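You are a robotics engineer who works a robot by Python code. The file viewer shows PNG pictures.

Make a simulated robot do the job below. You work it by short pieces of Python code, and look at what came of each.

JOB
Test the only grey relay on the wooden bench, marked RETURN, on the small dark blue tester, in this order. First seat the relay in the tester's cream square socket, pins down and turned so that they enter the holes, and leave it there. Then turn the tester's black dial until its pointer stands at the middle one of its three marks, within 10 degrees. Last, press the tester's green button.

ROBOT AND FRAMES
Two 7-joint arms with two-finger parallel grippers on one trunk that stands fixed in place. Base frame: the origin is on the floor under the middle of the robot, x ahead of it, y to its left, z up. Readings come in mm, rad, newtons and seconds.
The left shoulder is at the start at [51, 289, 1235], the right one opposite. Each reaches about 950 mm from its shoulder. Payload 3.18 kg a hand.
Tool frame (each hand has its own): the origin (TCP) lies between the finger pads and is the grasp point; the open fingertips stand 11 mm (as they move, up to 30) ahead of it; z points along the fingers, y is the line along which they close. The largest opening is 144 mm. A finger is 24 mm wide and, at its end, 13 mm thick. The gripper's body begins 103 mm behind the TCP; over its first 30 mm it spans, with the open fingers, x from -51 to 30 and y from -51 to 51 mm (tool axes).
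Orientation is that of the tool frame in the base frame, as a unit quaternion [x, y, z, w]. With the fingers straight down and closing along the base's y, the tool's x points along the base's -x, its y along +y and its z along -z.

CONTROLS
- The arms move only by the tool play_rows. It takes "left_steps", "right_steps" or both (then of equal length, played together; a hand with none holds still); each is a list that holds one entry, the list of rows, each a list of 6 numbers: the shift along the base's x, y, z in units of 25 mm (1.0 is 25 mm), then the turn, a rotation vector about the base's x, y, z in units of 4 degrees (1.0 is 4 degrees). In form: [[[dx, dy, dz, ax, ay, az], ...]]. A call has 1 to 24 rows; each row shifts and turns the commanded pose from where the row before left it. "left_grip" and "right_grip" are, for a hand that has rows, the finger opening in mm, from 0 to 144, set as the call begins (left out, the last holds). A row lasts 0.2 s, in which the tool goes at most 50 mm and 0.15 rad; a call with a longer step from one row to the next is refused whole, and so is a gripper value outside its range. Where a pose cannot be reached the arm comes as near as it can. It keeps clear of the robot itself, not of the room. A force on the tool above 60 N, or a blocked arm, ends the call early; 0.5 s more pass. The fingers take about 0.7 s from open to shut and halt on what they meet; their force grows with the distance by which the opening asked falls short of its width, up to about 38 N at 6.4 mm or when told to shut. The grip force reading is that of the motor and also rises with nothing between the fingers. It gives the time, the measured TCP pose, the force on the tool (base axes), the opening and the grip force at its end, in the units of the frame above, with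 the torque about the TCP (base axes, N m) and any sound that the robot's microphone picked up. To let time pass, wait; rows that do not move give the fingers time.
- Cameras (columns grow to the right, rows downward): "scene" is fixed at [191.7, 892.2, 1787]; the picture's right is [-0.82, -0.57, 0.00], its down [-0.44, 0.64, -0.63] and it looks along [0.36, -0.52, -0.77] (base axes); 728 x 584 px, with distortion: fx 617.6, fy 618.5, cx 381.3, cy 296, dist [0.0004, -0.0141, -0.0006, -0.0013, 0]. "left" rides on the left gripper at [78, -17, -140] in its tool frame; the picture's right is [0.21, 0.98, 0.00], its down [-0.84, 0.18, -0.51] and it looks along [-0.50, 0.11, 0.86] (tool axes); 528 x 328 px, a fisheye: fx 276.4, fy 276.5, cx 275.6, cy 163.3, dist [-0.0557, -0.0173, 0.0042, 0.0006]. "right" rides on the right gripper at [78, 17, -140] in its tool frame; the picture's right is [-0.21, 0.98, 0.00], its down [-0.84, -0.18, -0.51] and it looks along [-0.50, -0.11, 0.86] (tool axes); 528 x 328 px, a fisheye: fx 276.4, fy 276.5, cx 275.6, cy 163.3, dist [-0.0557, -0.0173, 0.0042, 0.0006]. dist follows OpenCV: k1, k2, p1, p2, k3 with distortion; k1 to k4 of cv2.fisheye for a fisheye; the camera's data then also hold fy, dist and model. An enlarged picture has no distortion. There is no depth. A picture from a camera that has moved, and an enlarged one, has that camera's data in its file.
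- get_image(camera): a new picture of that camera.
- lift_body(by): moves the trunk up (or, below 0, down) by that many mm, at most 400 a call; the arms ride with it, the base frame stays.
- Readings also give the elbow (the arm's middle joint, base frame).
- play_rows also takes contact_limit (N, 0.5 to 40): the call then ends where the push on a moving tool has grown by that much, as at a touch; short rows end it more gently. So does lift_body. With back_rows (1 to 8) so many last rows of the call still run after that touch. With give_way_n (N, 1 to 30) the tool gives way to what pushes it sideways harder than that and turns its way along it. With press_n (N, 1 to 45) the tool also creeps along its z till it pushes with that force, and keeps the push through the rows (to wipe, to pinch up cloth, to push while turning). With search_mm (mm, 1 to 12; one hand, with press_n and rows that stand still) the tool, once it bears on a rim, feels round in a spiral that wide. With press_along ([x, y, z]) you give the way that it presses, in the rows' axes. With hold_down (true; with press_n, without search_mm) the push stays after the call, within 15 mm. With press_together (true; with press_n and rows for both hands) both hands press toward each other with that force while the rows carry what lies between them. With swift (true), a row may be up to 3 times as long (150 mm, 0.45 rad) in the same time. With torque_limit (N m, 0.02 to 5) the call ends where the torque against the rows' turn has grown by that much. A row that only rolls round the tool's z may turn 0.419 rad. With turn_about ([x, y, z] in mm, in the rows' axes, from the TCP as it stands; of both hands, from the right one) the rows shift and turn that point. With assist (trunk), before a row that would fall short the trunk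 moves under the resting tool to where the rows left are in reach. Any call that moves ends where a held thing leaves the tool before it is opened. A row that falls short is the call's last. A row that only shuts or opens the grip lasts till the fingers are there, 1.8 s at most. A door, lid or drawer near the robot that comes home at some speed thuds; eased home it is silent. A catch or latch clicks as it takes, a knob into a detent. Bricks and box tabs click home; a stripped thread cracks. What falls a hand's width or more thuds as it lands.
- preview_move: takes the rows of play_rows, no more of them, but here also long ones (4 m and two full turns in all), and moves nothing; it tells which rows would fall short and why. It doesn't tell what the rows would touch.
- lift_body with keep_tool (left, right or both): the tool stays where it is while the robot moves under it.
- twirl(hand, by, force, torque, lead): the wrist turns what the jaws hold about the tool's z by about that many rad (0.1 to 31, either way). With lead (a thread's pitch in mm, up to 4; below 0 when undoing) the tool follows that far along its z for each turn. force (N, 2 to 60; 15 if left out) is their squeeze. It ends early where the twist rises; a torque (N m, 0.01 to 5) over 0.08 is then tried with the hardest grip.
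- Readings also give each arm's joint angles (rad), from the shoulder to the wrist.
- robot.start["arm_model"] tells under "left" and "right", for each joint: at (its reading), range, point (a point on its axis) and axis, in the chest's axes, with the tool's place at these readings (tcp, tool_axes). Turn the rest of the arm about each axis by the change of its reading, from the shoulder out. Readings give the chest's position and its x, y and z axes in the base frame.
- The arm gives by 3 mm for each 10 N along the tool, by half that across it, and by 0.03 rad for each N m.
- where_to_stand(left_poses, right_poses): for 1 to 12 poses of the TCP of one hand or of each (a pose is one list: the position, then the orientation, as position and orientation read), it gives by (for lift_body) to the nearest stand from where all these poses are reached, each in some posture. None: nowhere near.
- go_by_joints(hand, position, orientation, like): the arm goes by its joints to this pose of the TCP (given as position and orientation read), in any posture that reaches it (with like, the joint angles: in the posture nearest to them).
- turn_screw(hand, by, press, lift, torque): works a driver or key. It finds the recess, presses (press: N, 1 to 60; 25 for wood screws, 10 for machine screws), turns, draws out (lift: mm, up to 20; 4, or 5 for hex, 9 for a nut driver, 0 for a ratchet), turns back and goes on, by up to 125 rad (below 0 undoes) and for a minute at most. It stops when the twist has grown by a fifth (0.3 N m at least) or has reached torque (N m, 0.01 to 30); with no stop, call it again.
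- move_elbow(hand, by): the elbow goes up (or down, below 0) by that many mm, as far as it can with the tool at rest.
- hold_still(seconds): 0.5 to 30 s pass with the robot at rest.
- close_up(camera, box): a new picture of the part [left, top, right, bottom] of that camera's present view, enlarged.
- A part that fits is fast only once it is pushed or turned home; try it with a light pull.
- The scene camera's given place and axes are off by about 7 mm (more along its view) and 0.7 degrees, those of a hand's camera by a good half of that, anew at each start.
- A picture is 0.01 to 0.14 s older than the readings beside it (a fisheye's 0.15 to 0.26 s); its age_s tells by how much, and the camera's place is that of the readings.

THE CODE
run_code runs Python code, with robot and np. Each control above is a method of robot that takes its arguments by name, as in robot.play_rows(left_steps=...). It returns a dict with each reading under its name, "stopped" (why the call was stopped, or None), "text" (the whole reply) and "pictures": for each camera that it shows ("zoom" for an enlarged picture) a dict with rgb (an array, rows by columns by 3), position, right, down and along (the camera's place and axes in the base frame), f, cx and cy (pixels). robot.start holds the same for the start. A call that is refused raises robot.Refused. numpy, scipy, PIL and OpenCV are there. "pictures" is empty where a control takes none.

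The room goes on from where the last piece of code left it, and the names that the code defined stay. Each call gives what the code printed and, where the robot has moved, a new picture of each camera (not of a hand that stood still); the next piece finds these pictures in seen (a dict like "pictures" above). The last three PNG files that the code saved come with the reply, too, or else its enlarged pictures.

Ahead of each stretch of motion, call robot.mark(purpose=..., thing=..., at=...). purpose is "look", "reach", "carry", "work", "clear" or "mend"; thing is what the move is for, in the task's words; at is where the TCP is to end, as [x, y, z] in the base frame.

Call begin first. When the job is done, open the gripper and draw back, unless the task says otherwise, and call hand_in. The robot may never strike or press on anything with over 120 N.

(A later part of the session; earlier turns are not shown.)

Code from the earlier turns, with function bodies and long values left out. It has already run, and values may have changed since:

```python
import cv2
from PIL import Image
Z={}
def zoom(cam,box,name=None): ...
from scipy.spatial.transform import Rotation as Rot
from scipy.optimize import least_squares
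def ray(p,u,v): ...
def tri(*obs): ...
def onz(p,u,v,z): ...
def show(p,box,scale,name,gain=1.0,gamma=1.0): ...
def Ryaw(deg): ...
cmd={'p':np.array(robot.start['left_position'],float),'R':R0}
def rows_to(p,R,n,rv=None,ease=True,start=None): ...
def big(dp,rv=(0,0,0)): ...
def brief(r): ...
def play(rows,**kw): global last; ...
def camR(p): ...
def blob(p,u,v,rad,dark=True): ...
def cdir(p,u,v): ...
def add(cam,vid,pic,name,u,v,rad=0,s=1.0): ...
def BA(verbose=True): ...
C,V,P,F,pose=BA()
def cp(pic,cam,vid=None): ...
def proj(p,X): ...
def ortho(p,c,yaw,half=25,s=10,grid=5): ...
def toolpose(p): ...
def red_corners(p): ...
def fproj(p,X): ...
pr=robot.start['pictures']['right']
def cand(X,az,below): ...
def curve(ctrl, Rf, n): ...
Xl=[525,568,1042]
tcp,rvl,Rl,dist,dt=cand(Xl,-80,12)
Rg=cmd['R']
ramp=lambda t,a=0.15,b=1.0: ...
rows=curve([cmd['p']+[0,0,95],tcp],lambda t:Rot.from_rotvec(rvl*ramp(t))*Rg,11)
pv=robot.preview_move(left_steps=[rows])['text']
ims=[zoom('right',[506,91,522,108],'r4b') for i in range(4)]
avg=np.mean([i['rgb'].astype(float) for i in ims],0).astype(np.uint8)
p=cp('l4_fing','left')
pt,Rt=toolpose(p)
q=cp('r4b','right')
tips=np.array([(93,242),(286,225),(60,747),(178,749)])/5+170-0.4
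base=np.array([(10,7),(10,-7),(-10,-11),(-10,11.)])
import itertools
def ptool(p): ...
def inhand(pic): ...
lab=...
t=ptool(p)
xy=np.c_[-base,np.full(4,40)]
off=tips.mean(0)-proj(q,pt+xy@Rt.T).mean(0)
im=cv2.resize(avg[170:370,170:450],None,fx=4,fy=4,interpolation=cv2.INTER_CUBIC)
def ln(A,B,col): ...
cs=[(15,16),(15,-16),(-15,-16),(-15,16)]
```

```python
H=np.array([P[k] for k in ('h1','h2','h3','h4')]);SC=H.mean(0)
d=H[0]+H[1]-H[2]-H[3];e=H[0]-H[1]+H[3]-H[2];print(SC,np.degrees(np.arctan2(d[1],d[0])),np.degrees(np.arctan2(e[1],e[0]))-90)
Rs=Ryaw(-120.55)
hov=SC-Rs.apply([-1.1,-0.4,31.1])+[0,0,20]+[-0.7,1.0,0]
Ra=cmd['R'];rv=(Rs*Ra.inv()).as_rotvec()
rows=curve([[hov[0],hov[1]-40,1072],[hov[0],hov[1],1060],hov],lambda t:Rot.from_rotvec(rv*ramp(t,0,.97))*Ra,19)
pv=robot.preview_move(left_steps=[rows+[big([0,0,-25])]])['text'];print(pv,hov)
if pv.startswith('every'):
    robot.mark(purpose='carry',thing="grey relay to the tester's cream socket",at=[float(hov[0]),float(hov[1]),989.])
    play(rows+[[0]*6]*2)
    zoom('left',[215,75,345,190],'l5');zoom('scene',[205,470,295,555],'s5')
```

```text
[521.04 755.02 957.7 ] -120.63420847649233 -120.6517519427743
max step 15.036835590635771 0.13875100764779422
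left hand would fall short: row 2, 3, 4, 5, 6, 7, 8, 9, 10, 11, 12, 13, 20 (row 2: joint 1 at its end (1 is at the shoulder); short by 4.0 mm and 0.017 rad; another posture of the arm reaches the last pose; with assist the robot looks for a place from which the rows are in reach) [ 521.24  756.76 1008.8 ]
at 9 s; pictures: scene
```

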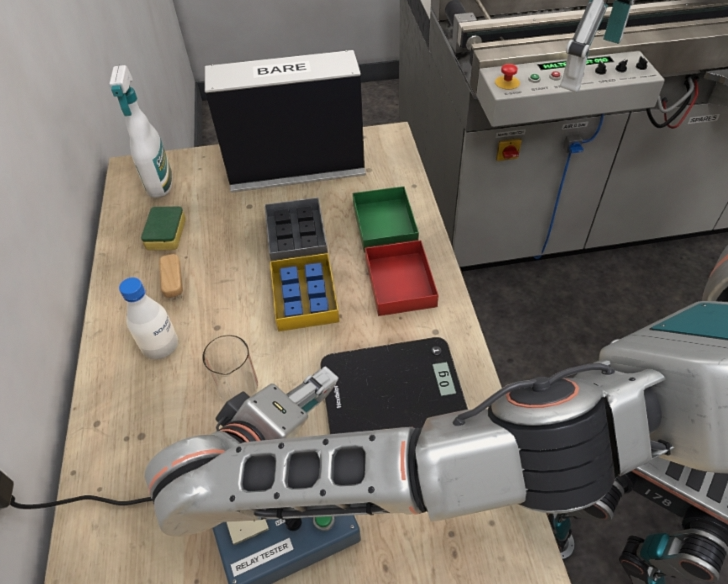

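```python
AM=robot.start['arm_model']['left']
def fk(q,rd):
    T=np.eye(4);el=None
    for i in range(7):
        a=np.array(AM['axis'][i]);a/=np.linalg.norm(a);c=np.array(AM['point'][i])
        if i==3: el=T[:3,:3]@c+T[:3,3]
        R=Rot.from_rotvec(a*(q[i]-AM['at'][i])).as_matrix();M=np.eye(4);M[:3,:3]=R;M[:3,3]=c-R@c;T=T@M
    Cx=np.array(rd['chest axes']).T;c0=np.array(rd['chest position'])
    return c0+Cx@(T[:3,:3]@AM['tcp']+T[:3,3]),Cx@T[:3,:3]@np.array(AM['tool_axes']).T,c0+Cx@el
print(fk(last['left_joint angles'],last)[::2],last['left_position'],last['left_elbow'])
def ik(p,R,q1,dz=0,q0=None):
    rd=dict(last);rd['chest position']=np.array(last['chest position'])+[0,0,dz]
    def f(x):
        a,b,_=fk(np.r_[q1,x],rd);return np.r_[(a-p)/300,(Rot.from_matrix(b)*R.inv()).as_rotvec()]
    s=least_squares(f,q0 if q0 is not None else [2.1,0.5,0.9,-1.3,1.5,0.4]);q=np.r_[q1,s.x];return q,fk(q,rd)[2],round(s.cost,5)
for dz in (0,-60,-120):
    for q1 in (-1.15,-1.0,-.8,-.5,-.2): print(dz,ik(np.array([521,756,986]),Rs,q1,dz))
print(robot.where_to_stand(left_poses=[[521,756,980,*map(float,Rs.as_quat())]])['text'])
```

```text
(array([ 520.92,  595.22, 1063.43]), array([ 217.52,  609.37, 1288.95])) [520.5, 595.2, 1061.7] [219.4, 608.2, 1287.8]
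0 (array([-1.15,  2.02,  0.78,  0.86, -1.67,  1.66,  0.16]), array([ 222.18,  607.3 , 1286.64]), np.float64(0.0))
0 (array([-1.  ,  2.13,  0.34,  0.86, -1.27,  1.5 ,  0.14]), array([ 238.35,  590.99, 1319.17]), np.float64(0.0))
0 (array([-0.8 ,  2.19,  0.  ,  1.04, -1.03,  1.3 ,  0.21]), array([ 226.66,  583.69, 1360.42]), np.float64(0.00221))
0 (array([-0.5 ,  2.01,  0.  ,  1.29, -1.38,  1.28,  0.41]), array([ 153.69,  617.97, 1355.32]), np.float64(0.01807))
0 (array([-0.2 ,  1.75,  0.  ,  1.41, -1.79,  1.46,  0.46]), array([  95.98,  646.01, 1294.45]), np.float64(0.03705))
-60 (array([-1.15,  1.99,  1.03,  0.83, -1.96,  1.91,  0.06]), array([ 217.26,  609.14, 1231.13]), np.float64(0.0))
-60 (array([-1.  ,  2.05,  0.69,  0.83, -1.69,  1.78,  0.09]), array([ 221.27,  602.02, 1254.74]), np.float64(0.0))
-60 (array([-0.8 ,  2.25,  0.  ,  0.9 , -1.03,  1.49,  0.08]), array([ 238.96,  570.64, 1312.25]), np.float64(0.00023))
-60 (array([-0.5 ,  2.1 ,  0.  ,  1.2 , -1.32,  1.41,  0.3 ]), array([ 168.44,  601.94, 1321.99]), np.float64(0.01078))
-60 (array([-0.2 ,  1.88,  0.  ,  1.37, -1.69,  1.51,  0.41]), array([ 104.83,  635.13, 1276.99]), np.float64(0.03168))
-120 (array([-1.15,  2.02,  1.24,  0.76, -2.22,  2.15, -0.09]), array([ 225.58,  602.78, 1181.19]), np.float64(0.0))
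-120 (array([-1.  ,  2.06,  0.9 ,  0.76, -1.95,  2.02, -0.04]), array([ 224.85,  598.  , 1202.49]), np.float64(0.0))
-120 (array([-0.8 ,  2.26,  0.12,  0.76, -1.2 ,  1.73, -0.03]), array([ 242.37,  566.59, 1255.82]), np.float64(0.0))
-120 (array([-0.5 ,  2.19,  0.  ,  1.09, -1.28,  1.55,  0.19]), array([ 180.78,  585.48, 1284.32]), np.float64(0.00701))
-120 (array([-0.2 ,  1.99,  0.  ,  1.31, -1.59,  1.58,  0.34]), array([ 112.73,  620.34, 1254.99]), np.float64(0.02856))
by: -200.0
at 9 s; pictures: scene
```

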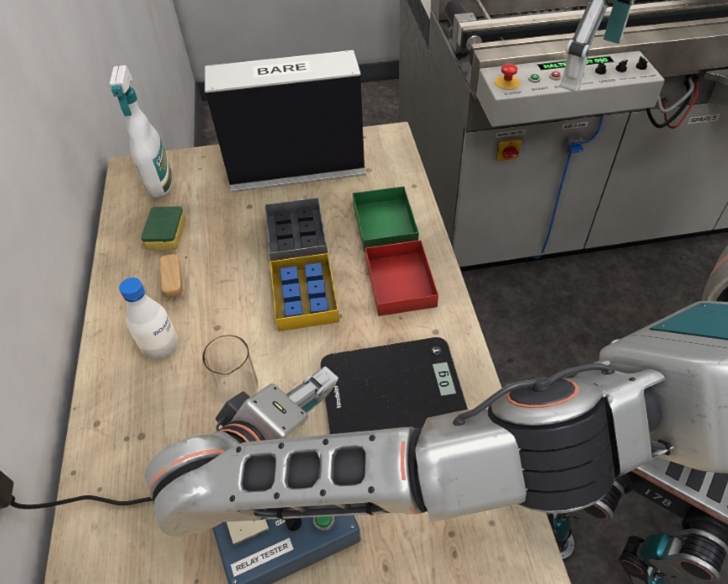

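```python
def path(Pf,Rf,n):
    t=np.linspace(0,1,n+1);t=0.5*t+0.5*(3*t**2-2*t**3)
    rows=[big(Pf(t[i+1])-Pf(t[i]),np.degrees((Rf(t[i+1])*Rf(t[i]).inv()).as_rotvec())) for i in range(n)]
    a=np.array(rows);print('max step',np.linalg.norm(a[:,:3],axis=1).max()*25,np.radians(np.linalg.norm(a[:,3:],axis=1).max()*4))
    return rows
Rf=lambda t:Rot.from_rotvec(rvl*(1-ramp(t,0,.9)))*Ryaw(-12.4+(-120.55+12.4)*ramp(t,0,.97))
w0=cmd['p']-251*Rf(0).apply([0,0,1]);w1=hov+[0,0,251];z0=cmd['p'][2]
for bow in (0,25,50):
    def Pf(t):
        w=w0+(w1-w0)*t-bow*np.sin(np.pi*t)**2*np.array([.7,.7,0]);x=w+251*Rf(t).apply([0,0,1]);x[2]=z0+(hov[2]-z0)*t**2.5;return x
    rows=path(Pf,Rf,19)
    print(bow,robot.preview_move(left_steps=[rows+[big([0,0,-10])]*4])['text'])
```

```text
max step 14.158777223251922 0.14588863614258776
0 every row is in reach
max step 17.344124041054858 0.14588863614258776
25 every row is in reach
max step 21.018285427647093 0.14588863614258776
50 every row is in reach
at 9 s; pictures: scene
```

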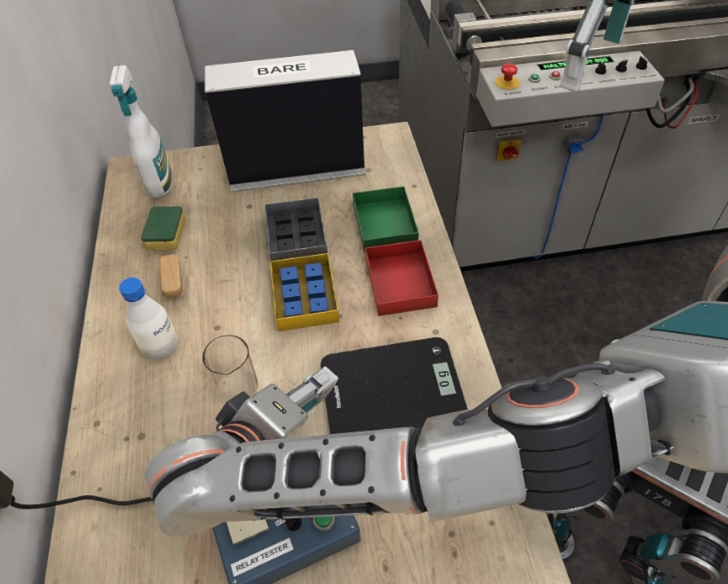

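```python
bow=10
rows=path(Pf,Rf,19)
robot.mark(purpose='carry',thing="grey relay to the tester's cream socket",at=[float(hov[0]),float(hov[1]),989.])
play(rows+[[0]*6]*3)
zoom('left',[215,75,345,190],'l5');zoom('scene',[205,470,295,555],'s5')
```

```text
max step 15.344908698751153 0.14588863614258776
t 13.6 stopped None pos [521.0, 756.6, 1010.6] F [0.2, -0.1, 0.2] T [0.0, -0.01, -0.02] w 31.7 g 37.4
 rot [  -0.14    0.14 -120.25] [0.867, 0.498, -0.001, -0.001] q [-0.97, 2.124, 0.386, 0.845, -1.36, 1.583, 0.131] elbow [232.1, 592.8, 1324.3]
  ["left joints allow a turn about the tool's z of: [3.142, -2.967]"]
l5 3.81 times; it has an f, cx and cy of its own (528, 528, 3) 1052.3 245.2 391.3
s5 6.83 times; it has an f, cx and cy of its own (581, 728, 3) 4216.7 1259.7 -1186.5
at 14 s; pictures: scene, left, 081_zoom.png, 082_zoom.png
```

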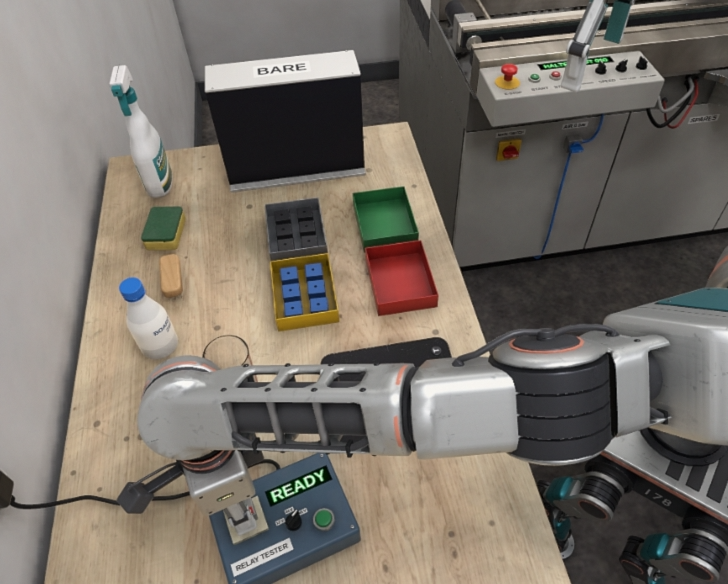

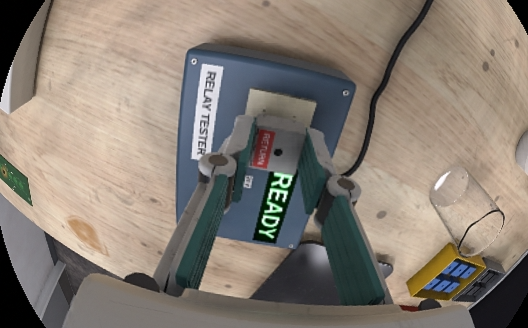

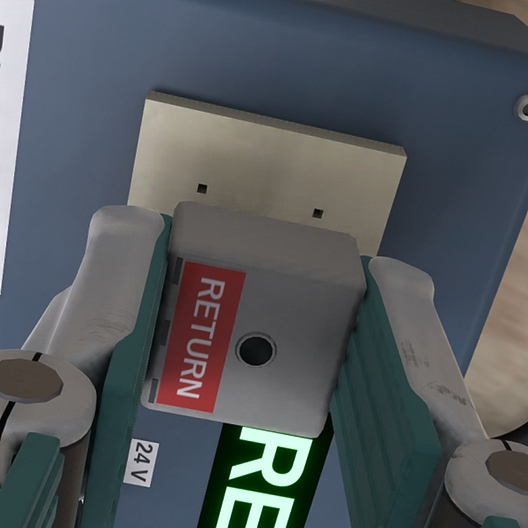

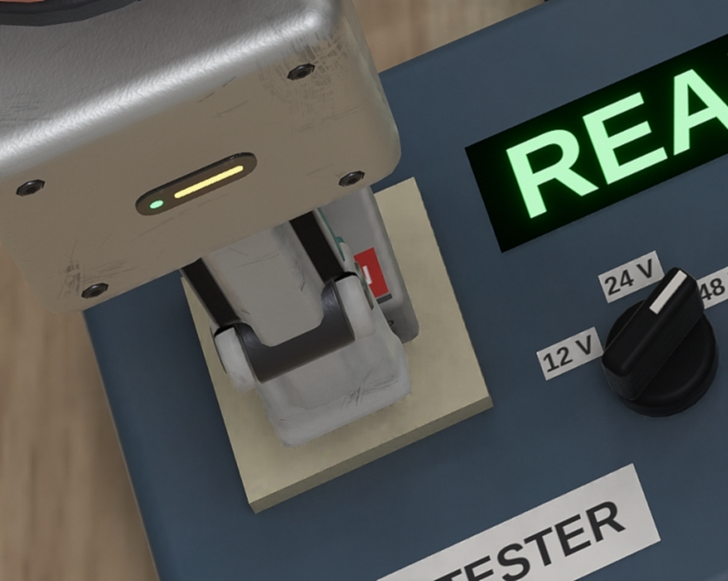

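```python
zoom('left',[165,35,370,260],'l5w');zoom('left',[238,80,326,175],'l5n')
show(Z['l5n'],[30,30,500,230],2.5,'b.png')
Image.fromarray(cv2.resize(Z['l5w']['rgb'],None,fx=2,fy=2,interpolation=cv2.INTER_CUBIC)).save('a.png')
Image.fromarray(Z['l5n']['rgb']).save('c.png')
lab=inhand('l5n')
```

```text
l5w 2.02 times; it has an f, cx and cy of its own (528, 528, 3) 558.6 285.7 306.9
l5n 5.31 times; it has an f, cx and cy of its own (528, 528, 3) 1468.3 227.4 464.7
l5n label [-1.4  -8.33 12.42] [0.4  0.3  0.01] 0.13764506253999956
at 14 s; pictures: b.png, a.png, c.png
```

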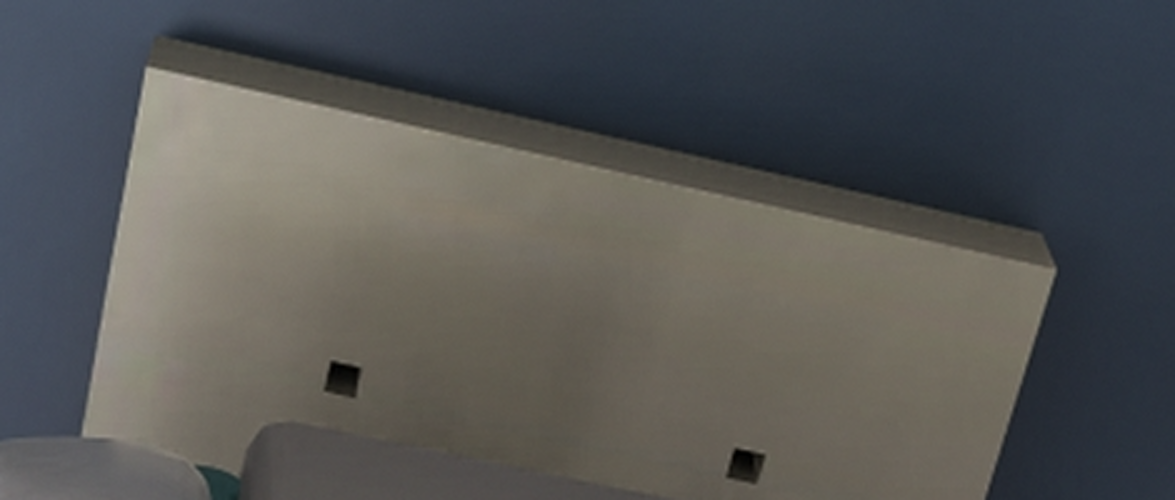

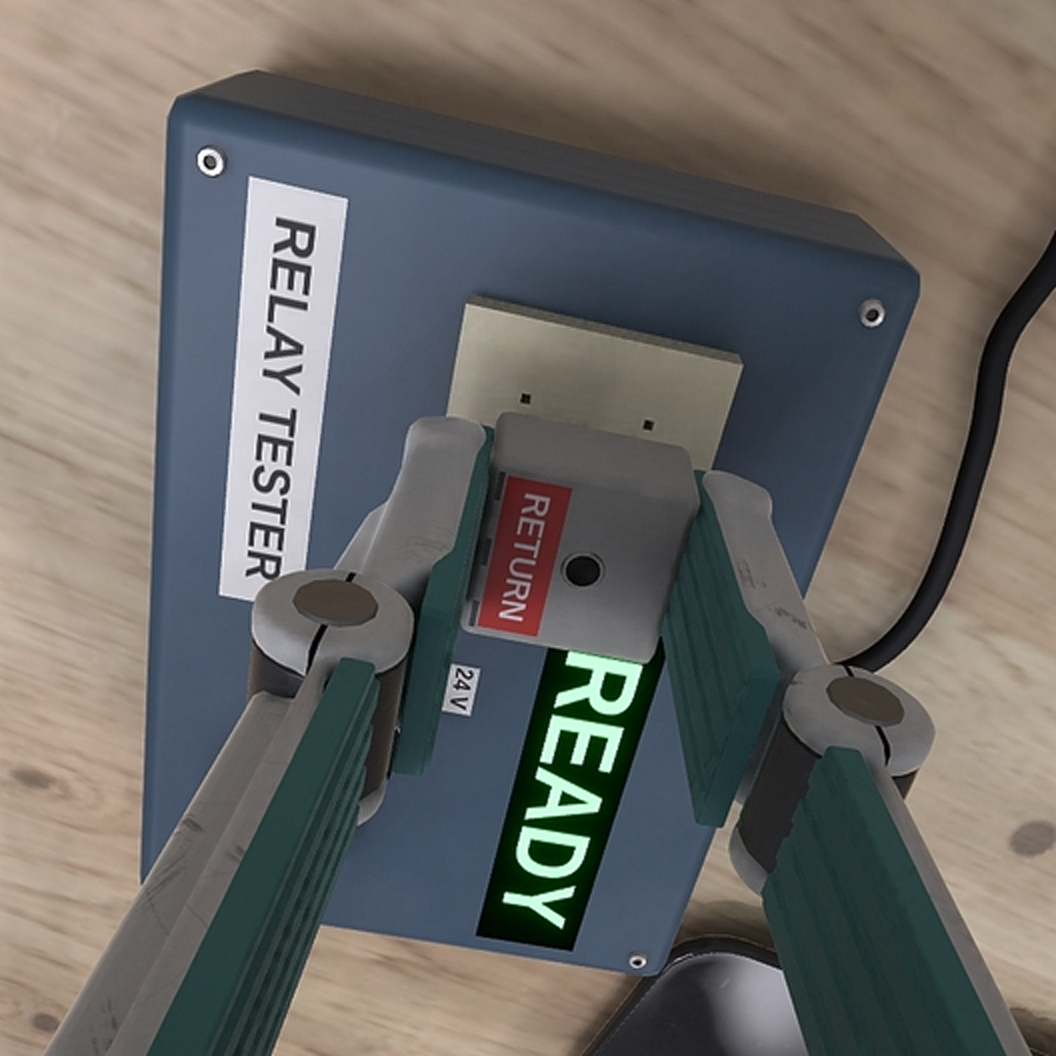

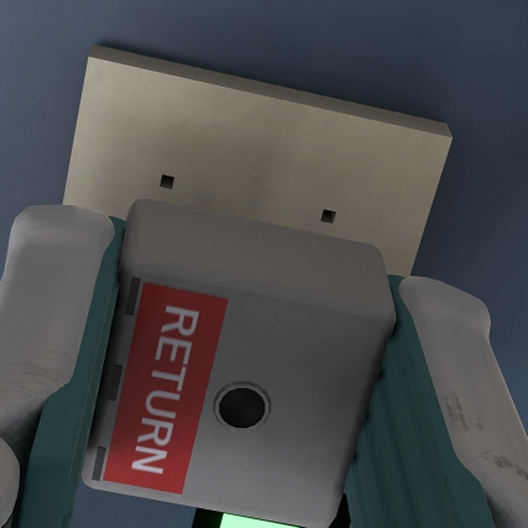

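```python
Rsock=Ryaw(-120.64)
loc=lambda X:Rsock.inv().apply(np.array(X)-SC)
def sockfit(items,pic0):
    pt,Rt=toolpose(cp(pic0,'left'));x0=np.r_[Rt.T@(SC-pt),(Rot.from_matrix(Rt).inv()*Rsock).as_rotvec()]
    T={k:ptool(cp(k,'left')) for k in {i[0] for i in items}}
    def f(x): return np.r_[np.ravel([(proj(T[k],Rot.from_rotvec(x[3:]).apply(M)+x[:3])-np.array(uv))/s for k,M,uv,s in items]),(x[3:5]-x0[3:5])/.006]
    s=least_squares(f,x0);print('by readings',x0[:3],np.degrees(x0[3:]));print('socket in tool',s.x[:3],np.degrees(s.x[3:]),'res',s.fun);return s.x
b=lambda u,v:(30+(u+.5)/2.5-.5,30+(v+.5)/2.5-.5)
a=lambda u,v:((u+.5)/2-.5,(v+.5)/2-.5)
it=[('l5n',(24,-24,0),b(146,66),.5),('l5n',(24,24,0),b(1057,269),.5),('l5n',(10,-11,0),b(343,379),.5),('l5n',(10,11,0),b(745.5,466),.5)]
sockfit(it,'l5n')
for k in 'ACD':print(loc(P['screw'+k]))
it+=[('l5w',loc(P['screwC']),a(210,161),1),('l5w',loc(P['screwD']),a(872,314),1),('l5w',loc(P['screwA']),a(638,961),1.5)]
sx=sockfit(it,'l5n')
t=ptool(cp('l5n','left'));print('vent',onz(t,*blob(t,242,408,30),lab[2]))
# silhouette edges of the relay: near bottom edge, far top edge
for uv in ((200,209.5),(300,229.5)): print('near bottom',onz(t,*uv,lab[2]+19))
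for uv in ((150,498.5),(280,520.5)): print('far top',onz(t,*uv,lab[2]))
Image.fromarray(np.hstack([ortho(t,[0,0,lab[2]],0,20,18,2),ortho(t,[0,0,lab[2]+19],0,20,18,2)])).save('a.png')
```

```text
by readings [ 0.21 -0.9  51.41] [-0.2   0.12  0.31]
socket in tool [ 0.29 -0.63 49.13] [-0.17  0.12  0.28] res [-0.17 -0.14 -0.38  0.21  0.01  0.03  0.56 -0.1   0.08  0.01]
[-126.28   44.14    3.94]
[ 36.22 -68.27   5.14]
[36.45 44.25  4.92]
by readings [ 0.21 -0.9  51.41] [-0.2   0.12  0.31]
socket in tool [ 0.23 -0.61 49.38] [-0.12  0.34  0.29] res [ 0.09  0.27 -0.78  0.35  0.16 -0.08  0.35 -0.35 -0.14 -0.68  1.15 -0.83 -0.02  0.99  0.24  0.63]
vent [-1.29  0.9  12.42]
near bottom [14.06 -7.56 31.42]
near bottom [14.15  4.84 31.42]
far top [-15.81  -7.1   12.42]
far top [-15.51   8.83  12.42]
at 14 s; pictures: a.png
```

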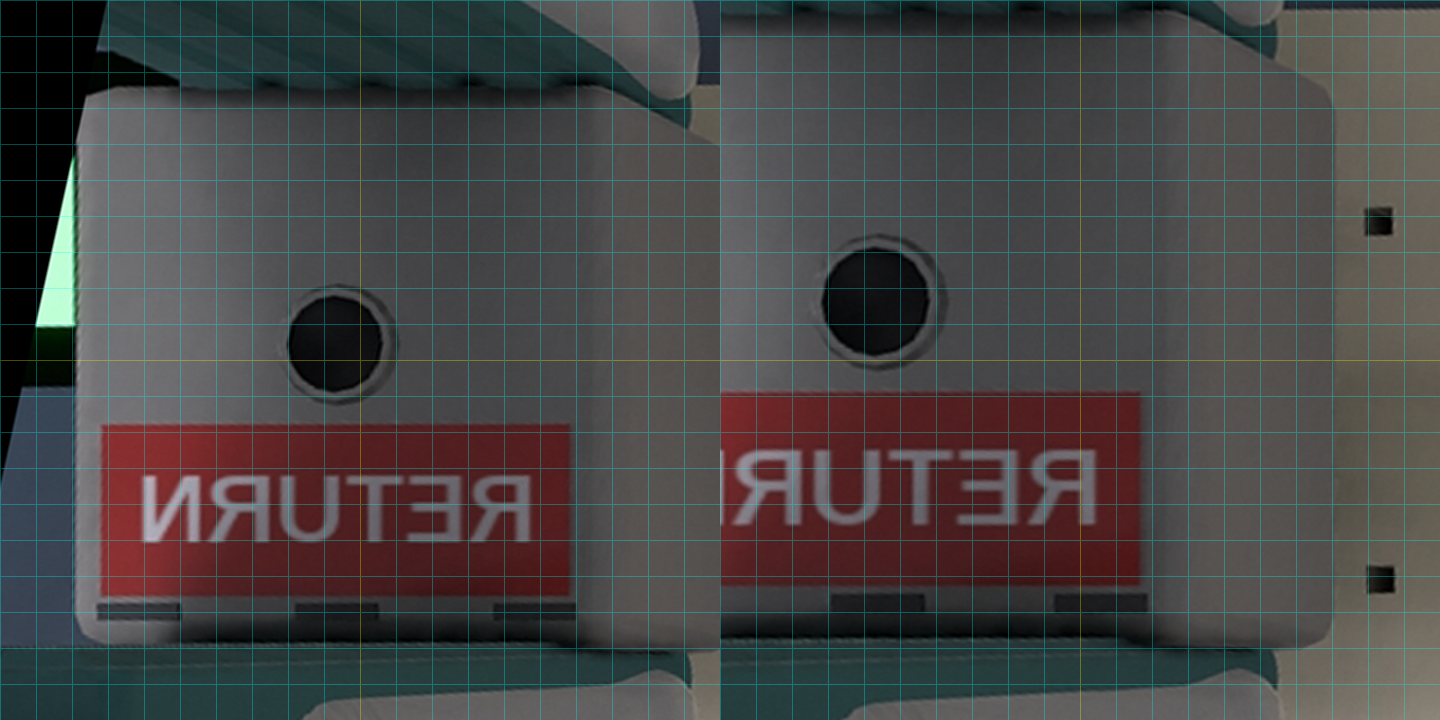

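```python
import matplotlib;matplotlib.use('Agg');import matplotlib.pyplot as plt
```

```text
Traceback (most recent call last):
  File "code27", line 2, in <module>
    import matplotlib;matplotlib.use('Agg');import matplotlib.pyplot as plt
    ^^^^^^^^^^^^^^^^^
ModuleNotFoundError: No module named 'matplotlib'
at 14 s; pictures: none, as the robot has not moved
```

```python
from scipy.signal import find_peaks
from scipy.ndimage import gaussian_filter1d as gf
def edges(p,c,yaw,xr=(8,14),yr=(-8,-4.5)):
    s=20;half=35;im=ortho(p,c,yaw,half,s,0).astype(float)
    px=im[int((half-xr[1])*s):int((half-xr[0])*s)].mean(0);py=im[:,int((half+yr[0])*s):int((half+yr[1])*s)].mean(1)[::-1]
    a=np.radians(yaw);print(' cam',Rot.from_euler('z',-a).apply(p['position']-c))
    for n,pf in (('x',px),('y',py)):
        g=np.linalg.norm(gf(pf,2,axis=0,order=1),axis=1);k,_=find_peaks(g,height=.7,prominence=.5)
        print(' ',n,[(round(float(i/s-half),2),round(float(g[i]),1)) for i in k])
    return im.astype(np.uint8)[::3,::3]
ims=[]
for pic,cam,vid in (('l1_rel','left','l1'),('s_rel','scene',None),('l_rel','left','l0'),('r_rel','right','r0')):
    q=cp(pic,cam,vid)
    c=np.mean([onz(q,*uv,923.1) for uv in red_corners(q)],0);print(pic,c);ims.append(edges(q,c,-12.3,(13.5,17),(-9,-5)))
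print('in hand');ims.append(edges(t,lab[:3],0,(13.5,17),(-9,-5)))
Image.fromarray(np.hstack(ims[:4])).save('a.png')
```

```text
l1_rel [600.95 613.31 923.1 ]
 cam [-75.76 -12.72 215.09]
  x [(-20.4, 16.0), (-15.8, 4.4), (-14.05, 1.1), (14.4, 2.8)]
  y [(-8.95, 1.0), (-8.3, 6.7), (-7.95, 5.0), (-7.3, 5.5), (-6.1, 1.6), (-4.8, 20.3), (-1.8, 30.8), (-1.3, 13.6), (-0.1, 13.4), (0.4, 14.6), (1.35, 15.4), (1.85, 29.0), (4.75, 20.1), (23.35, 4.5), (23.7, 6.1), (24.5, 1.0), (33.55, 10.1)]
s_rel [600.86 613.23 923.1 ]
 cam [-454.6   183.37  863.44]
  x [(-26.0, 1.7), (-24.95, 6.1), (-16.3, 4.0), (-14.05, 0.8), (14.15, 2.8), (14.55, 4.0)]
  y [(-31.05, 1.0), (-20.85, 0.8), (-7.25, 6.2), (-6.9, 3.4), (-6.05, 1.0), (-4.8, 17.0), (-1.8, 24.7), (-1.3, 10.7), (-0.1, 10.8), (0.4, 12.0), (1.35, 12.7), (1.85, 24.5), (4.7, 15.2), (23.95, 4.8), (27.35, 3.6), (27.95, 2.2)]
l_rel [601.   613.53 923.1 ]
 cam [-228.47 -145.13  542.7 ]
  x [(-22.6, 8.2), (-21.85, 1.1), (-15.95, 3.7), (14.0, 2.3)]
  y [(-13.45, 1.8), (-11.75, 3.3), (-11.15, 2.4), (-10.65, 2.1), (-10.2, 1.4), (-9.8, 1.3), (-9.2, 3.7), (-7.65, 3.9), (-6.1, 1.4), (-4.8, 10.2), (-1.9, 14.7), (-1.15, 6.8), (-0.15, 7.9), (0.5, 8.5), (1.2, 8.5), (1.9, 16.3), (4.7, 10.1), (22.6, 2.8), (23.35, 4.3)]
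r_rel [601.46 614.19 923.1 ]
 cam [-138.68 -595.26  534.4 ]
  x [(-34.75, 1.2), (-18.05, 0.9), (-16.75, 5.2), (-15.35, 3.6), (14.25, 2.4), (15.1, 2.6)]
  y [(-32.45, 1.6), (-27.3, 1.9), (-24.25, 3.8), (-23.65, 1.0), (-23.0, 1.1), (-22.4, 1.6), (-21.7, 3.5), (-20.1, 4.8), (-19.4, 2.3), (-18.4, 2.4), (-17.7, 5.1), (-16.2, 3.8), (-14.2, 4.9), (-13.45, 0.7), (-9.0, 2.4), (-4.75, 8.2), (-1.85, 14.4), (-1.1, 5.7), (-0.15, 6.4), (0.55, 7.2), (1.2, 8.3), (1.95, 15.6), (4.65, 9.8), (21.9, 1.7)]
in hand
 cam [  78.32   -9.27 -149.37]
  x [(-15.65, 24.9), (-14.55, 45.5), (-14.25, 20.5), (-13.95, 2.3), (-13.6, 2.0), (14.35, 1.3), (22.65, 5.4), (24.05, 1.6), (25.45, 2.7)]
  y [(-18.05, 15.9), (-15.85, 1.8), (-13.85, 2.8), (-13.4, 9.3), (-8.8, 2.3), (-8.55, 3.5), (-7.75, 3.0), (-7.45, 13.5), (-7.1, 3.2), (-6.45, 3.5), (-4.8, 7.5), (-1.8, 9.1), (0.0, 4.5), (0.4, 2.5), (1.35, 3.4), (1.85, 14.9), (4.7, 14.1), (22.5, 3.6), (23.4, 3.6), (23.95, 1.3), (26.55, 0.8)]
at 14 s; pictures: a.png
```

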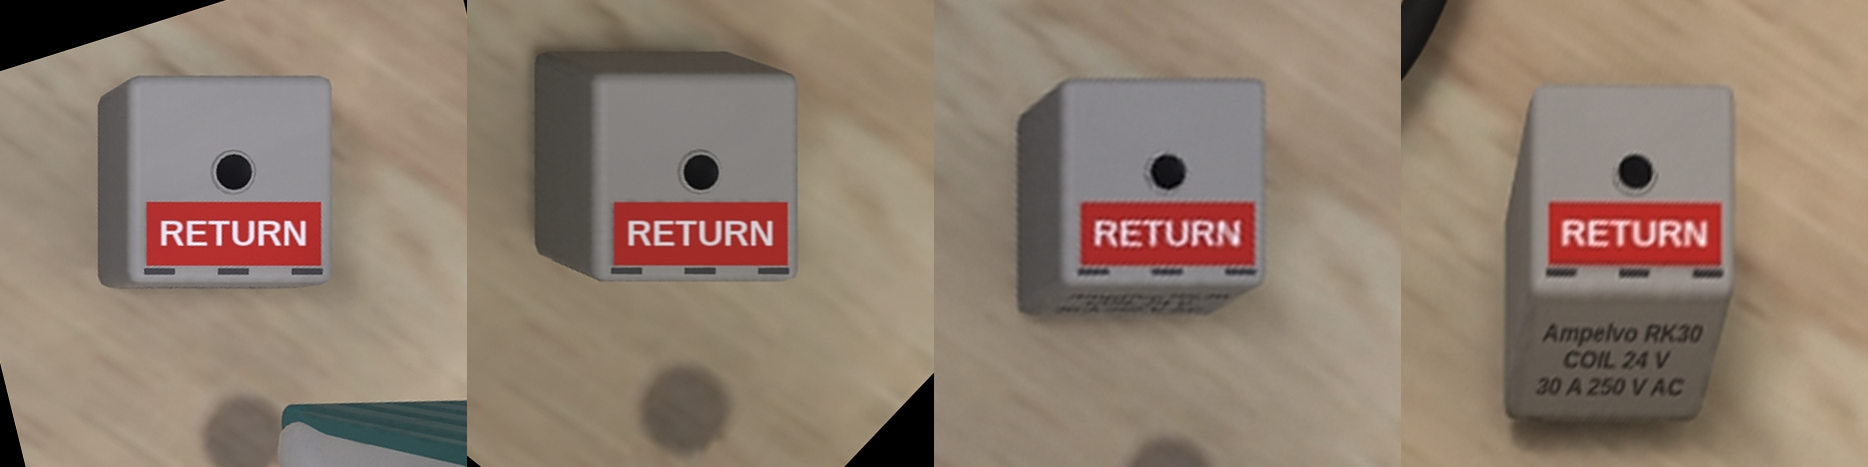

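```python
def corner(p,uv,w=5):
    g=cv2.cvtColor(p['rgb'],cv2.COLOR_RGB2GRAY).astype(np.float32)
    return cv2.cornerSubPix(g,np.array([[uv]],np.float32),(w,w),(-1,-1),(3,40,.001))[0,0]
d=Rsock.apply([1.5,-0.55,11.6])
play(rows_to(cmd['p']+d,Rot.from_euler('z',-0.28,degrees=True)*cmd['R'],4)+[[0]*6]*3,contact_limit=6)
zoom('left',[232,80,332,178],'l6n')
show(Z['l6n'],[30,30,500,230],2.5,'b.png');Image.fromarray(Z['l6n']['rgb']).save('c.png')
lab=inhand('l6n')
```

```text
t 15.2 stopped None pos [521.1, 758.7, 999.4] F [-0.1, 0.7, -0.2] T [0.02, 0.01, -0.02] w 31.7 g 37.3
 rot [  -0.28    0.14 -120.77] [0.869, 0.494, -0.002, -0.001] q [-1.004, 2.122, 0.396, 0.834, -1.344, 1.562, 0.12] elbow [235.6, 594.7, 1320.6]
  ["left joints allow a turn about the tool's z of: [3.142, -2.967]"]
l6n 5.02 times; it has an f, cx and cy of its own (528, 528, 3) 1386.4 229.1 446.8
l6n label [-1.32 -8.33 12.23] [ 0.49  0.46 -0.03] 0.199180452842797
at 15 s; pictures: scene, left, b.png, c.png
```

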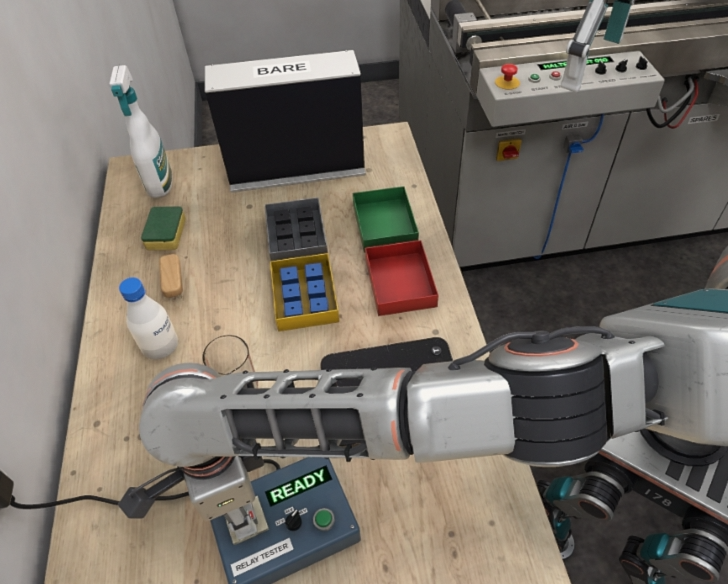

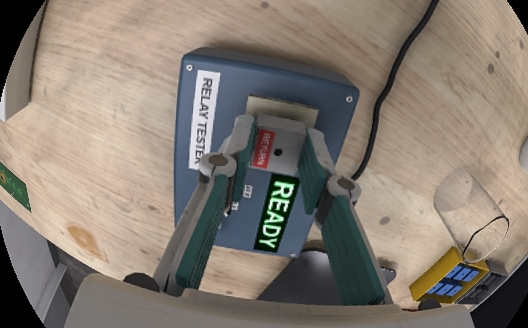

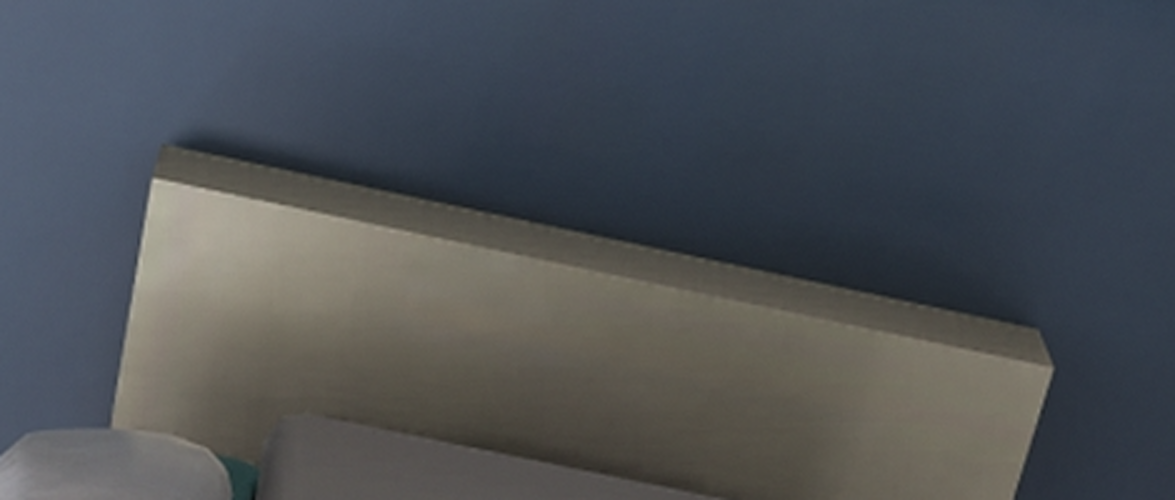

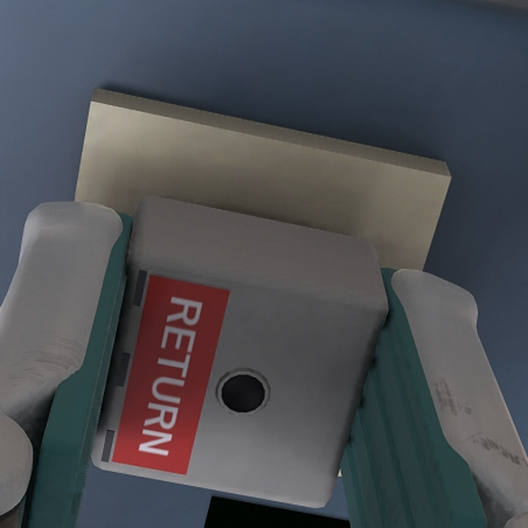

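```python
def sock_edges(pic,x0):
    # socket top edges (near, both sides) -> pose in the tool frame
    t=ptool(cp(pic,'left'));x=np.array(x0,float);g=t['rgb'].astype(float)[...,:2].mean(2)
    from scipy.ndimage import map_coordinates as mc
    for rng in (1.2,0.6,0.4):
        Rr=Rot.from_rotvec(x[3:]);meas=[]
        for ax,val,others in ((0,24,np.linspace(-22,22,30)),(1,24,np.linspace(13,23,12)),(1,-24,np.linspace(13,23,12))):
            for o in others:
                s=np.linspace(-rng,rng,81);M=np.zeros((81,3));M[:,ax]=val+s*np.sign(val);M[:,1-ax]=o
                uv=proj(t,Rr.apply(M)+x[:3]);v=mc(g,[uv[:,1],uv[:,0]],order=3)
                k=np.argmin(gf(v,0.1/(s[1]-s[0]),order=1));meas.append((ax,val,ray(t,*uv[k])))
        def f(y):
            Rr=Rot.from_rotvec([x[3],x[4],y[3]]);out=[]
            for ax,val,(o,d) in meas:
                o2=Rr.inv().apply(o-y[:3]);d2=Rr.inv().apply(d);out.append((o2-d2*o2[2]/d2[2])[ax]-val)
            return out
        s=least_squares(f,np.r_[x[:3],x[5]],loss='soft_l1',f_scale=.05);x[:3]=s.x[:3];x[5]=s.x[3]
    print(pic,'socket',x[:3],np.degrees(x[3:]),np.std(s.fun));return x
sock_edges('l5n',sx)
sx=sockfit([('l6n',(24,-24,0),b(152,177),.5),('l6n',(24,24,0),b(1054,369),.5)],'l6n')
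sx=sock_edges('l6n',sx)
zoom('left',[232,80,332,178],'l6m');sx=sock_edges('l6m',sx)
_=edges(ptool(cp('l6m','left')),lab[:3],0,(13.5,17),(-9,-5))
```

```text
l5n socket [ 0.3  -0.66 49.18] [-0.12  0.34  0.3 ] 0.011768810217092416
by readings [-5.04  0.92 39.02] [-0.21  0.05 -0.22]
socket in tool [-1.61 -0.07 38.12] [-0.21  0.05 -0.14] res [ 0.  0.  0. -0.  0.  0.]
l6n socket [-1.6  -0.07 38.23] [-0.21  0.05 -0.24] 0.015158446647021201
l6m 5.02 times; it has an f, cx and cy of its own (528, 528, 3) 1386.4 229.1 446.8
l6m socket [-1.61 -0.07 38.23] [-0.21  0.05 -0.23] 0.014220585689405082
 cam [  78.24   -9.27 -149.17]
  x [(-15.25, 12.3), (-14.35, 18.3), (-13.95, 1.9), (-13.6, 2.0), (14.3, 1.1), (22.65, 4.5), (23.05, 1.0), (27.95, 0.8), (31.85, 5.4), (33.4, 11.8)]
  y [(-19.75, 16.0), (-17.35, 1.2), (-13.85, 2.9), (-13.4, 8.5), (-8.8, 2.4), (-8.55, 3.4), (-7.75, 2.9), (-7.4, 12.3), (-6.5, 3.2), (-4.8, 7.6), (-1.8, 9.1), (0.0, 4.5), (0.4, 2.5), (1.35, 3.4), (1.85, 14.6), (4.7, 14.0), (22.6, 3.4), (23.4, 10.4), (23.75, 5.6), (26.75, 0.8)]
at 15 s; pictures: 089_zoom.png
```

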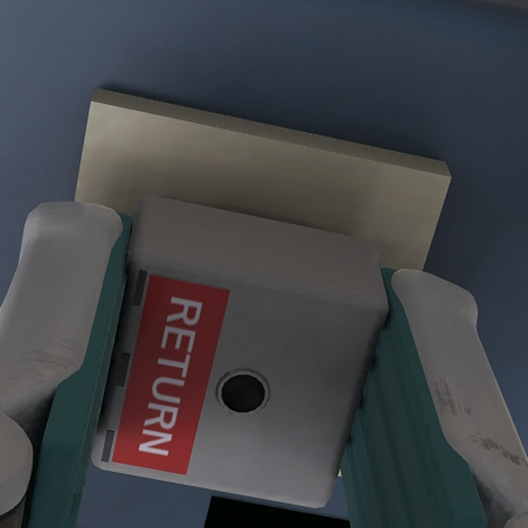

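```python
rows=[big(Rsock.apply([-0.3,0,1.2]),(0,0,0.15))]+[big([0,0,-0.8])]*9
p_before=cmd['p'].copy()
r=play(rows,contact_limit=6)
zoom('left',[232,80,332,178],'l7n')
show(Z['l7n'],[30,30,500,230],2.5,'b.png');Image.fromarray(Z['l7n']['rgb']).save('c.png')
lab=inhand('l7n')
```

```text
t 17.4 stopped None pos [522.2, 757.4, 992.5] F [-0.7, 1.1, 2.9] T [-0.09, -0.03, -0.01] w 31.7 g 36.9
 rot [  -0.28    0.14 -120.77] [0.869, 0.494, -0.002, -0.001] q [-1.014, 2.119, 0.398, 0.84, -1.337, 1.545, 0.131] elbow [238.0, 593.9, 1316.1]
  ["left joints allow a turn about the tool's z of: [3.142, -2.967]"]
l7n 5.02 times; it has an f, cx and cy of its own (528, 528, 3) 1386.4 229.1 446.8
l7n label [-1.3  -8.33 12.19] [ 0.48  0.49 -0.01] 0.22547266643373845
at 17 s; pictures: scene, left, b.png, c.png
```

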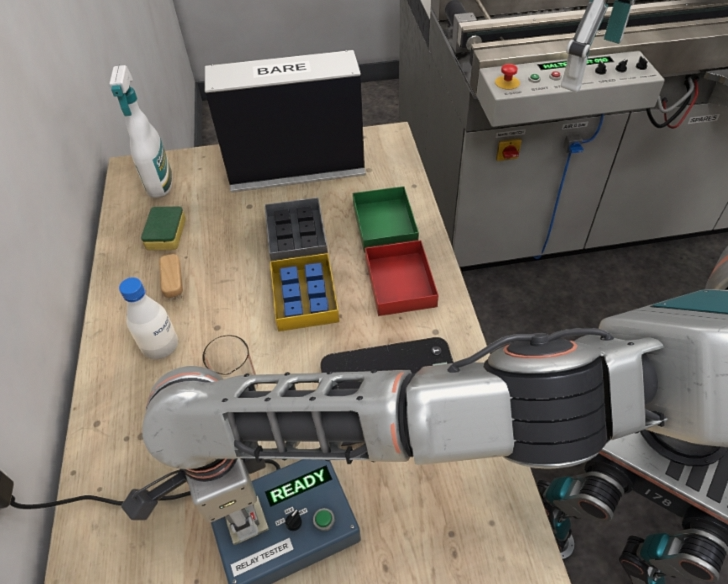

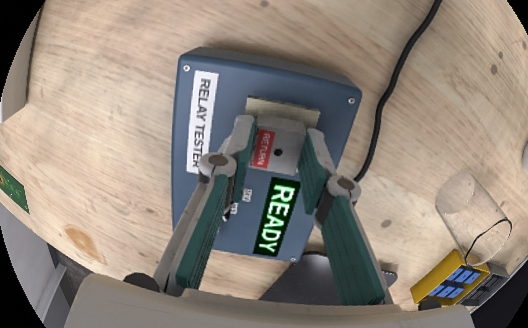

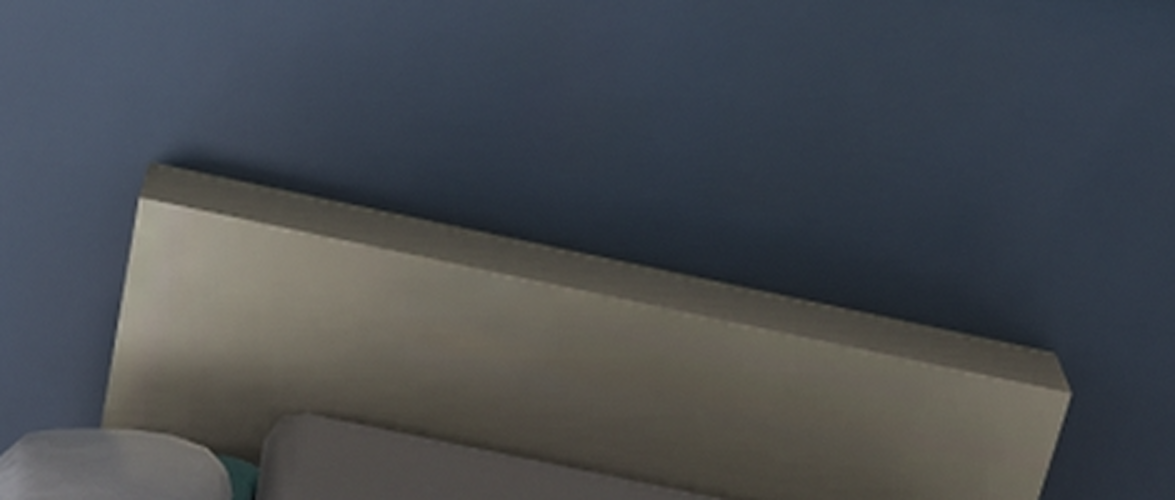

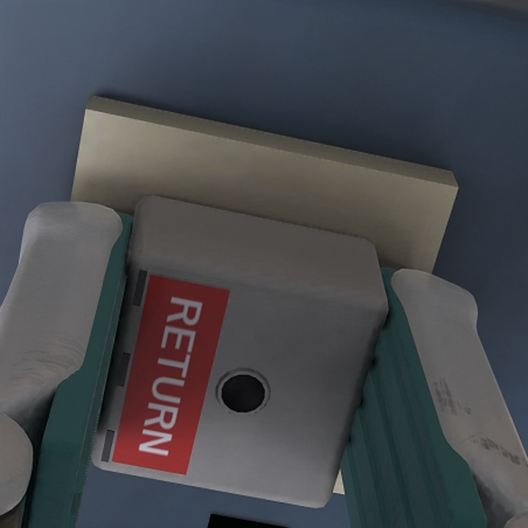

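```python
sx=sockfit([('l7n',(24,-24,0),b(139,196),.5),('l7n',(24,24,0),b(1072,394),.5)],'l7n')
sx=sock_edges('l7n',sx);print('top of relay above socket',sx[2]-lab[2])
zoom('right',[505,50,528,90],'r7');zoom('scene',[215,485,285,550],'s7')
```

```text
by readings [-2.1  -0.78 33.04] [-0.16  0.06 -0.21]
socket in tool [-0.69 -0.31 31.71] [-0.16  0.06 -0.13] res [ 0. -0. -0. -0.  0.  0.]
l7n socket [-0.71 -0.31 31.82] [-0.16  0.06 -0.23] 0.012757347965463522
top of relay above socket 19.628102448562252
r7 3.89 times; it has an f, cx and cy of its own (528, 528, 3) 1076.2 -1358.3 903.9
s7 8.94 times; it has an f, cx and cy of its own (581, 728, 3) 5518.7 1536.3 -1687.2
at 17 s; pictures: 093_zoom.png, 094_zoom.png
```

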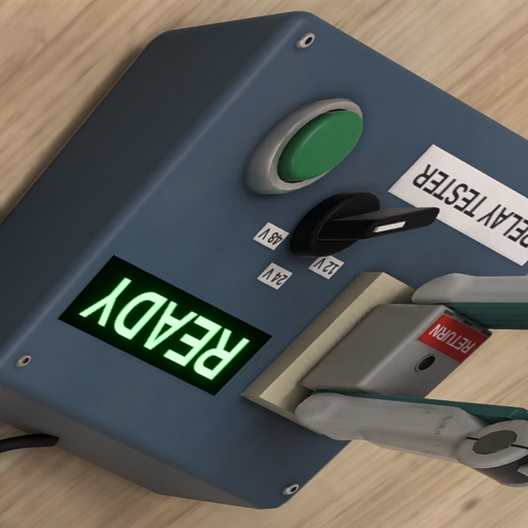

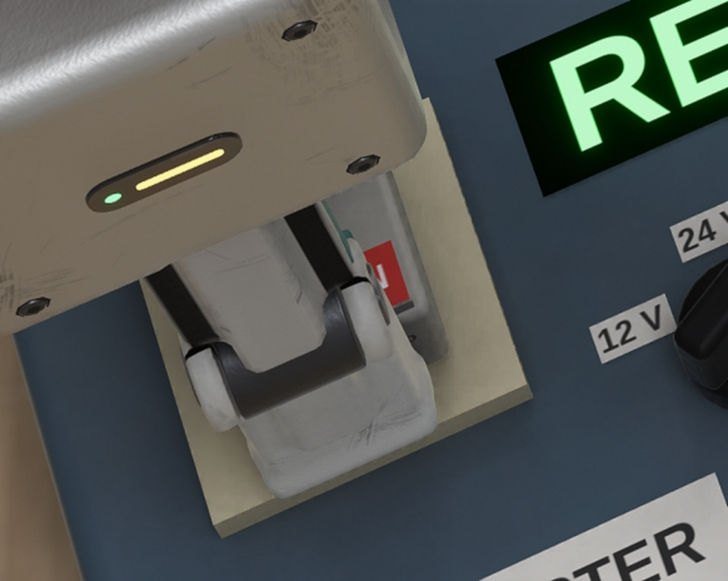

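```python
robot.mark(purpose='work',thing="grey relay, pressed home in the socket",at=[521.5,757.5,991.])
r=play([[0]*6]*5,press_n=15)
zoom('left',[232,80,332,178],'l8n')
lab=inhand('l8n');sx=sock_edges('l8n',sx);print('top of relay above socket',sx[2]-lab[2])
zoom('right',[514,66,528,86],'r8')
```

```text
t 18.6 stopped None pos [522.2, 757.3, 992.4] F [-2.4, 2.3, 15.0] T [-0.17, 0.06, -0.03] w 31.7 g 36.9
 rot [   0.14   -0.14 -120.77] [0.869, 0.494, 0.001, 0.001] q [-1.023, 2.121, 0.401, 0.833, -1.33, 1.543, 0.124] elbow [238.6, 592.7, 1311.9]
  ["left joints allow a turn about the tool's z of: [3.142, -2.967]"]
l8n 5.02 times; it has an f, cx and cy of its own (528, 528, 3) 1386.4 229.1 446.8
l8n label [-1.25 -8.35 12.1 ] [ 0.48  0.55 -0.  ] 0.28184834439290146
l8n socket [-0.7  -0.39 31.79] [-0.16  0.06 -0.34] 0.012516180047683727
top of relay above socket 19.694335497688485
r8 6.66 times; it has an f, cx and cy of its own (528, 528, 3) 1841.2 -2545.2 1268.6
at 19 s; pictures: scene, 096_zoom.png, 097_zoom.png
```

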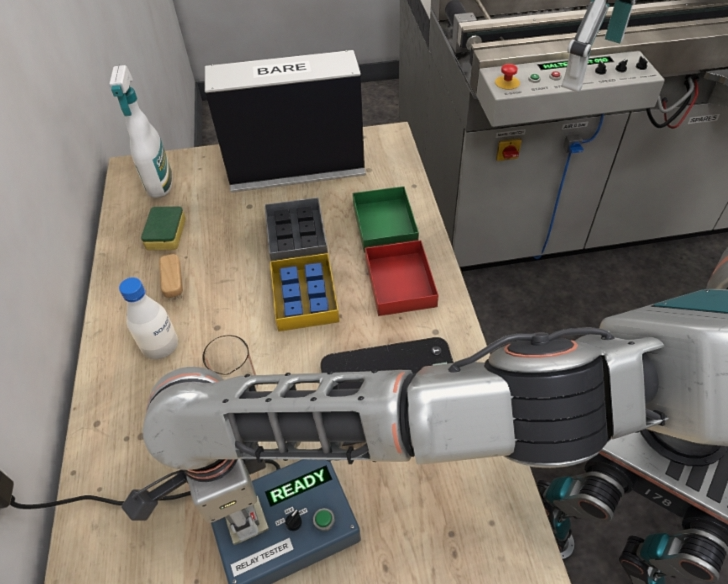

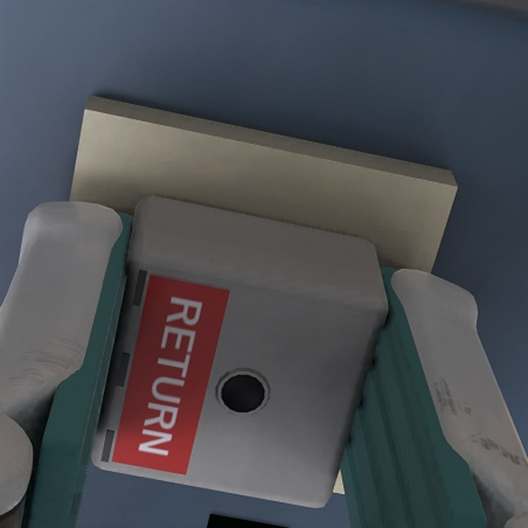

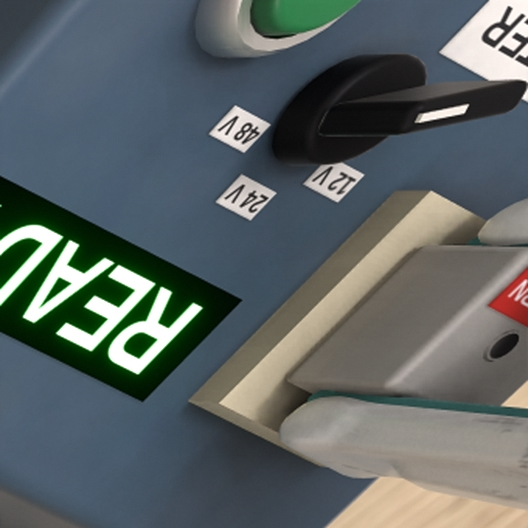

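```python
h=robot.hold_still(seconds=0.5);brief(h);print(h['left_mean force'])
sd=cp('s_dial','scene');ld=cp('l_dial','left','l0')
cD=np.array([465.7,722.5,0])
Image.fromarray(np.vstack([np.hstack([ortho(q,cD+[0,0,z],-120.64,30,8,5) for z in (976.7,957.5,952.2)]) for q in (sd,ld)])).save('a.png')
cB=tri((sd,577,268),(ld,234,212))[0];print(cB)
Image.fromarray(np.vstack([np.hstack([ortho(q,[cB[0],cB[1],z],-120.64,25,8,5) for z in (963,960,957)]) for q in (sd,ld)])).save('b.png')
```

```text
t 19.1 stopped None pos [522.2, 757.3, 992.4] F [-2.8, 2.8, 14.7] T [-0.19, 0.12, -0.06] w 31.7 g 37.3
 rot [   0.     -0.28 -120.77] [0.869, 0.494, 0.0, 0.002] q [-1.023, 2.121, 0.401, 0.833, -1.33, 1.543, 0.124] elbow [238.6, 592.7, 1311.9]
  []
[-2.39, 2.22, 15.3]
[434.4  695.43 961.44]
at 19 s; pictures: scene, a.png, b.png
```

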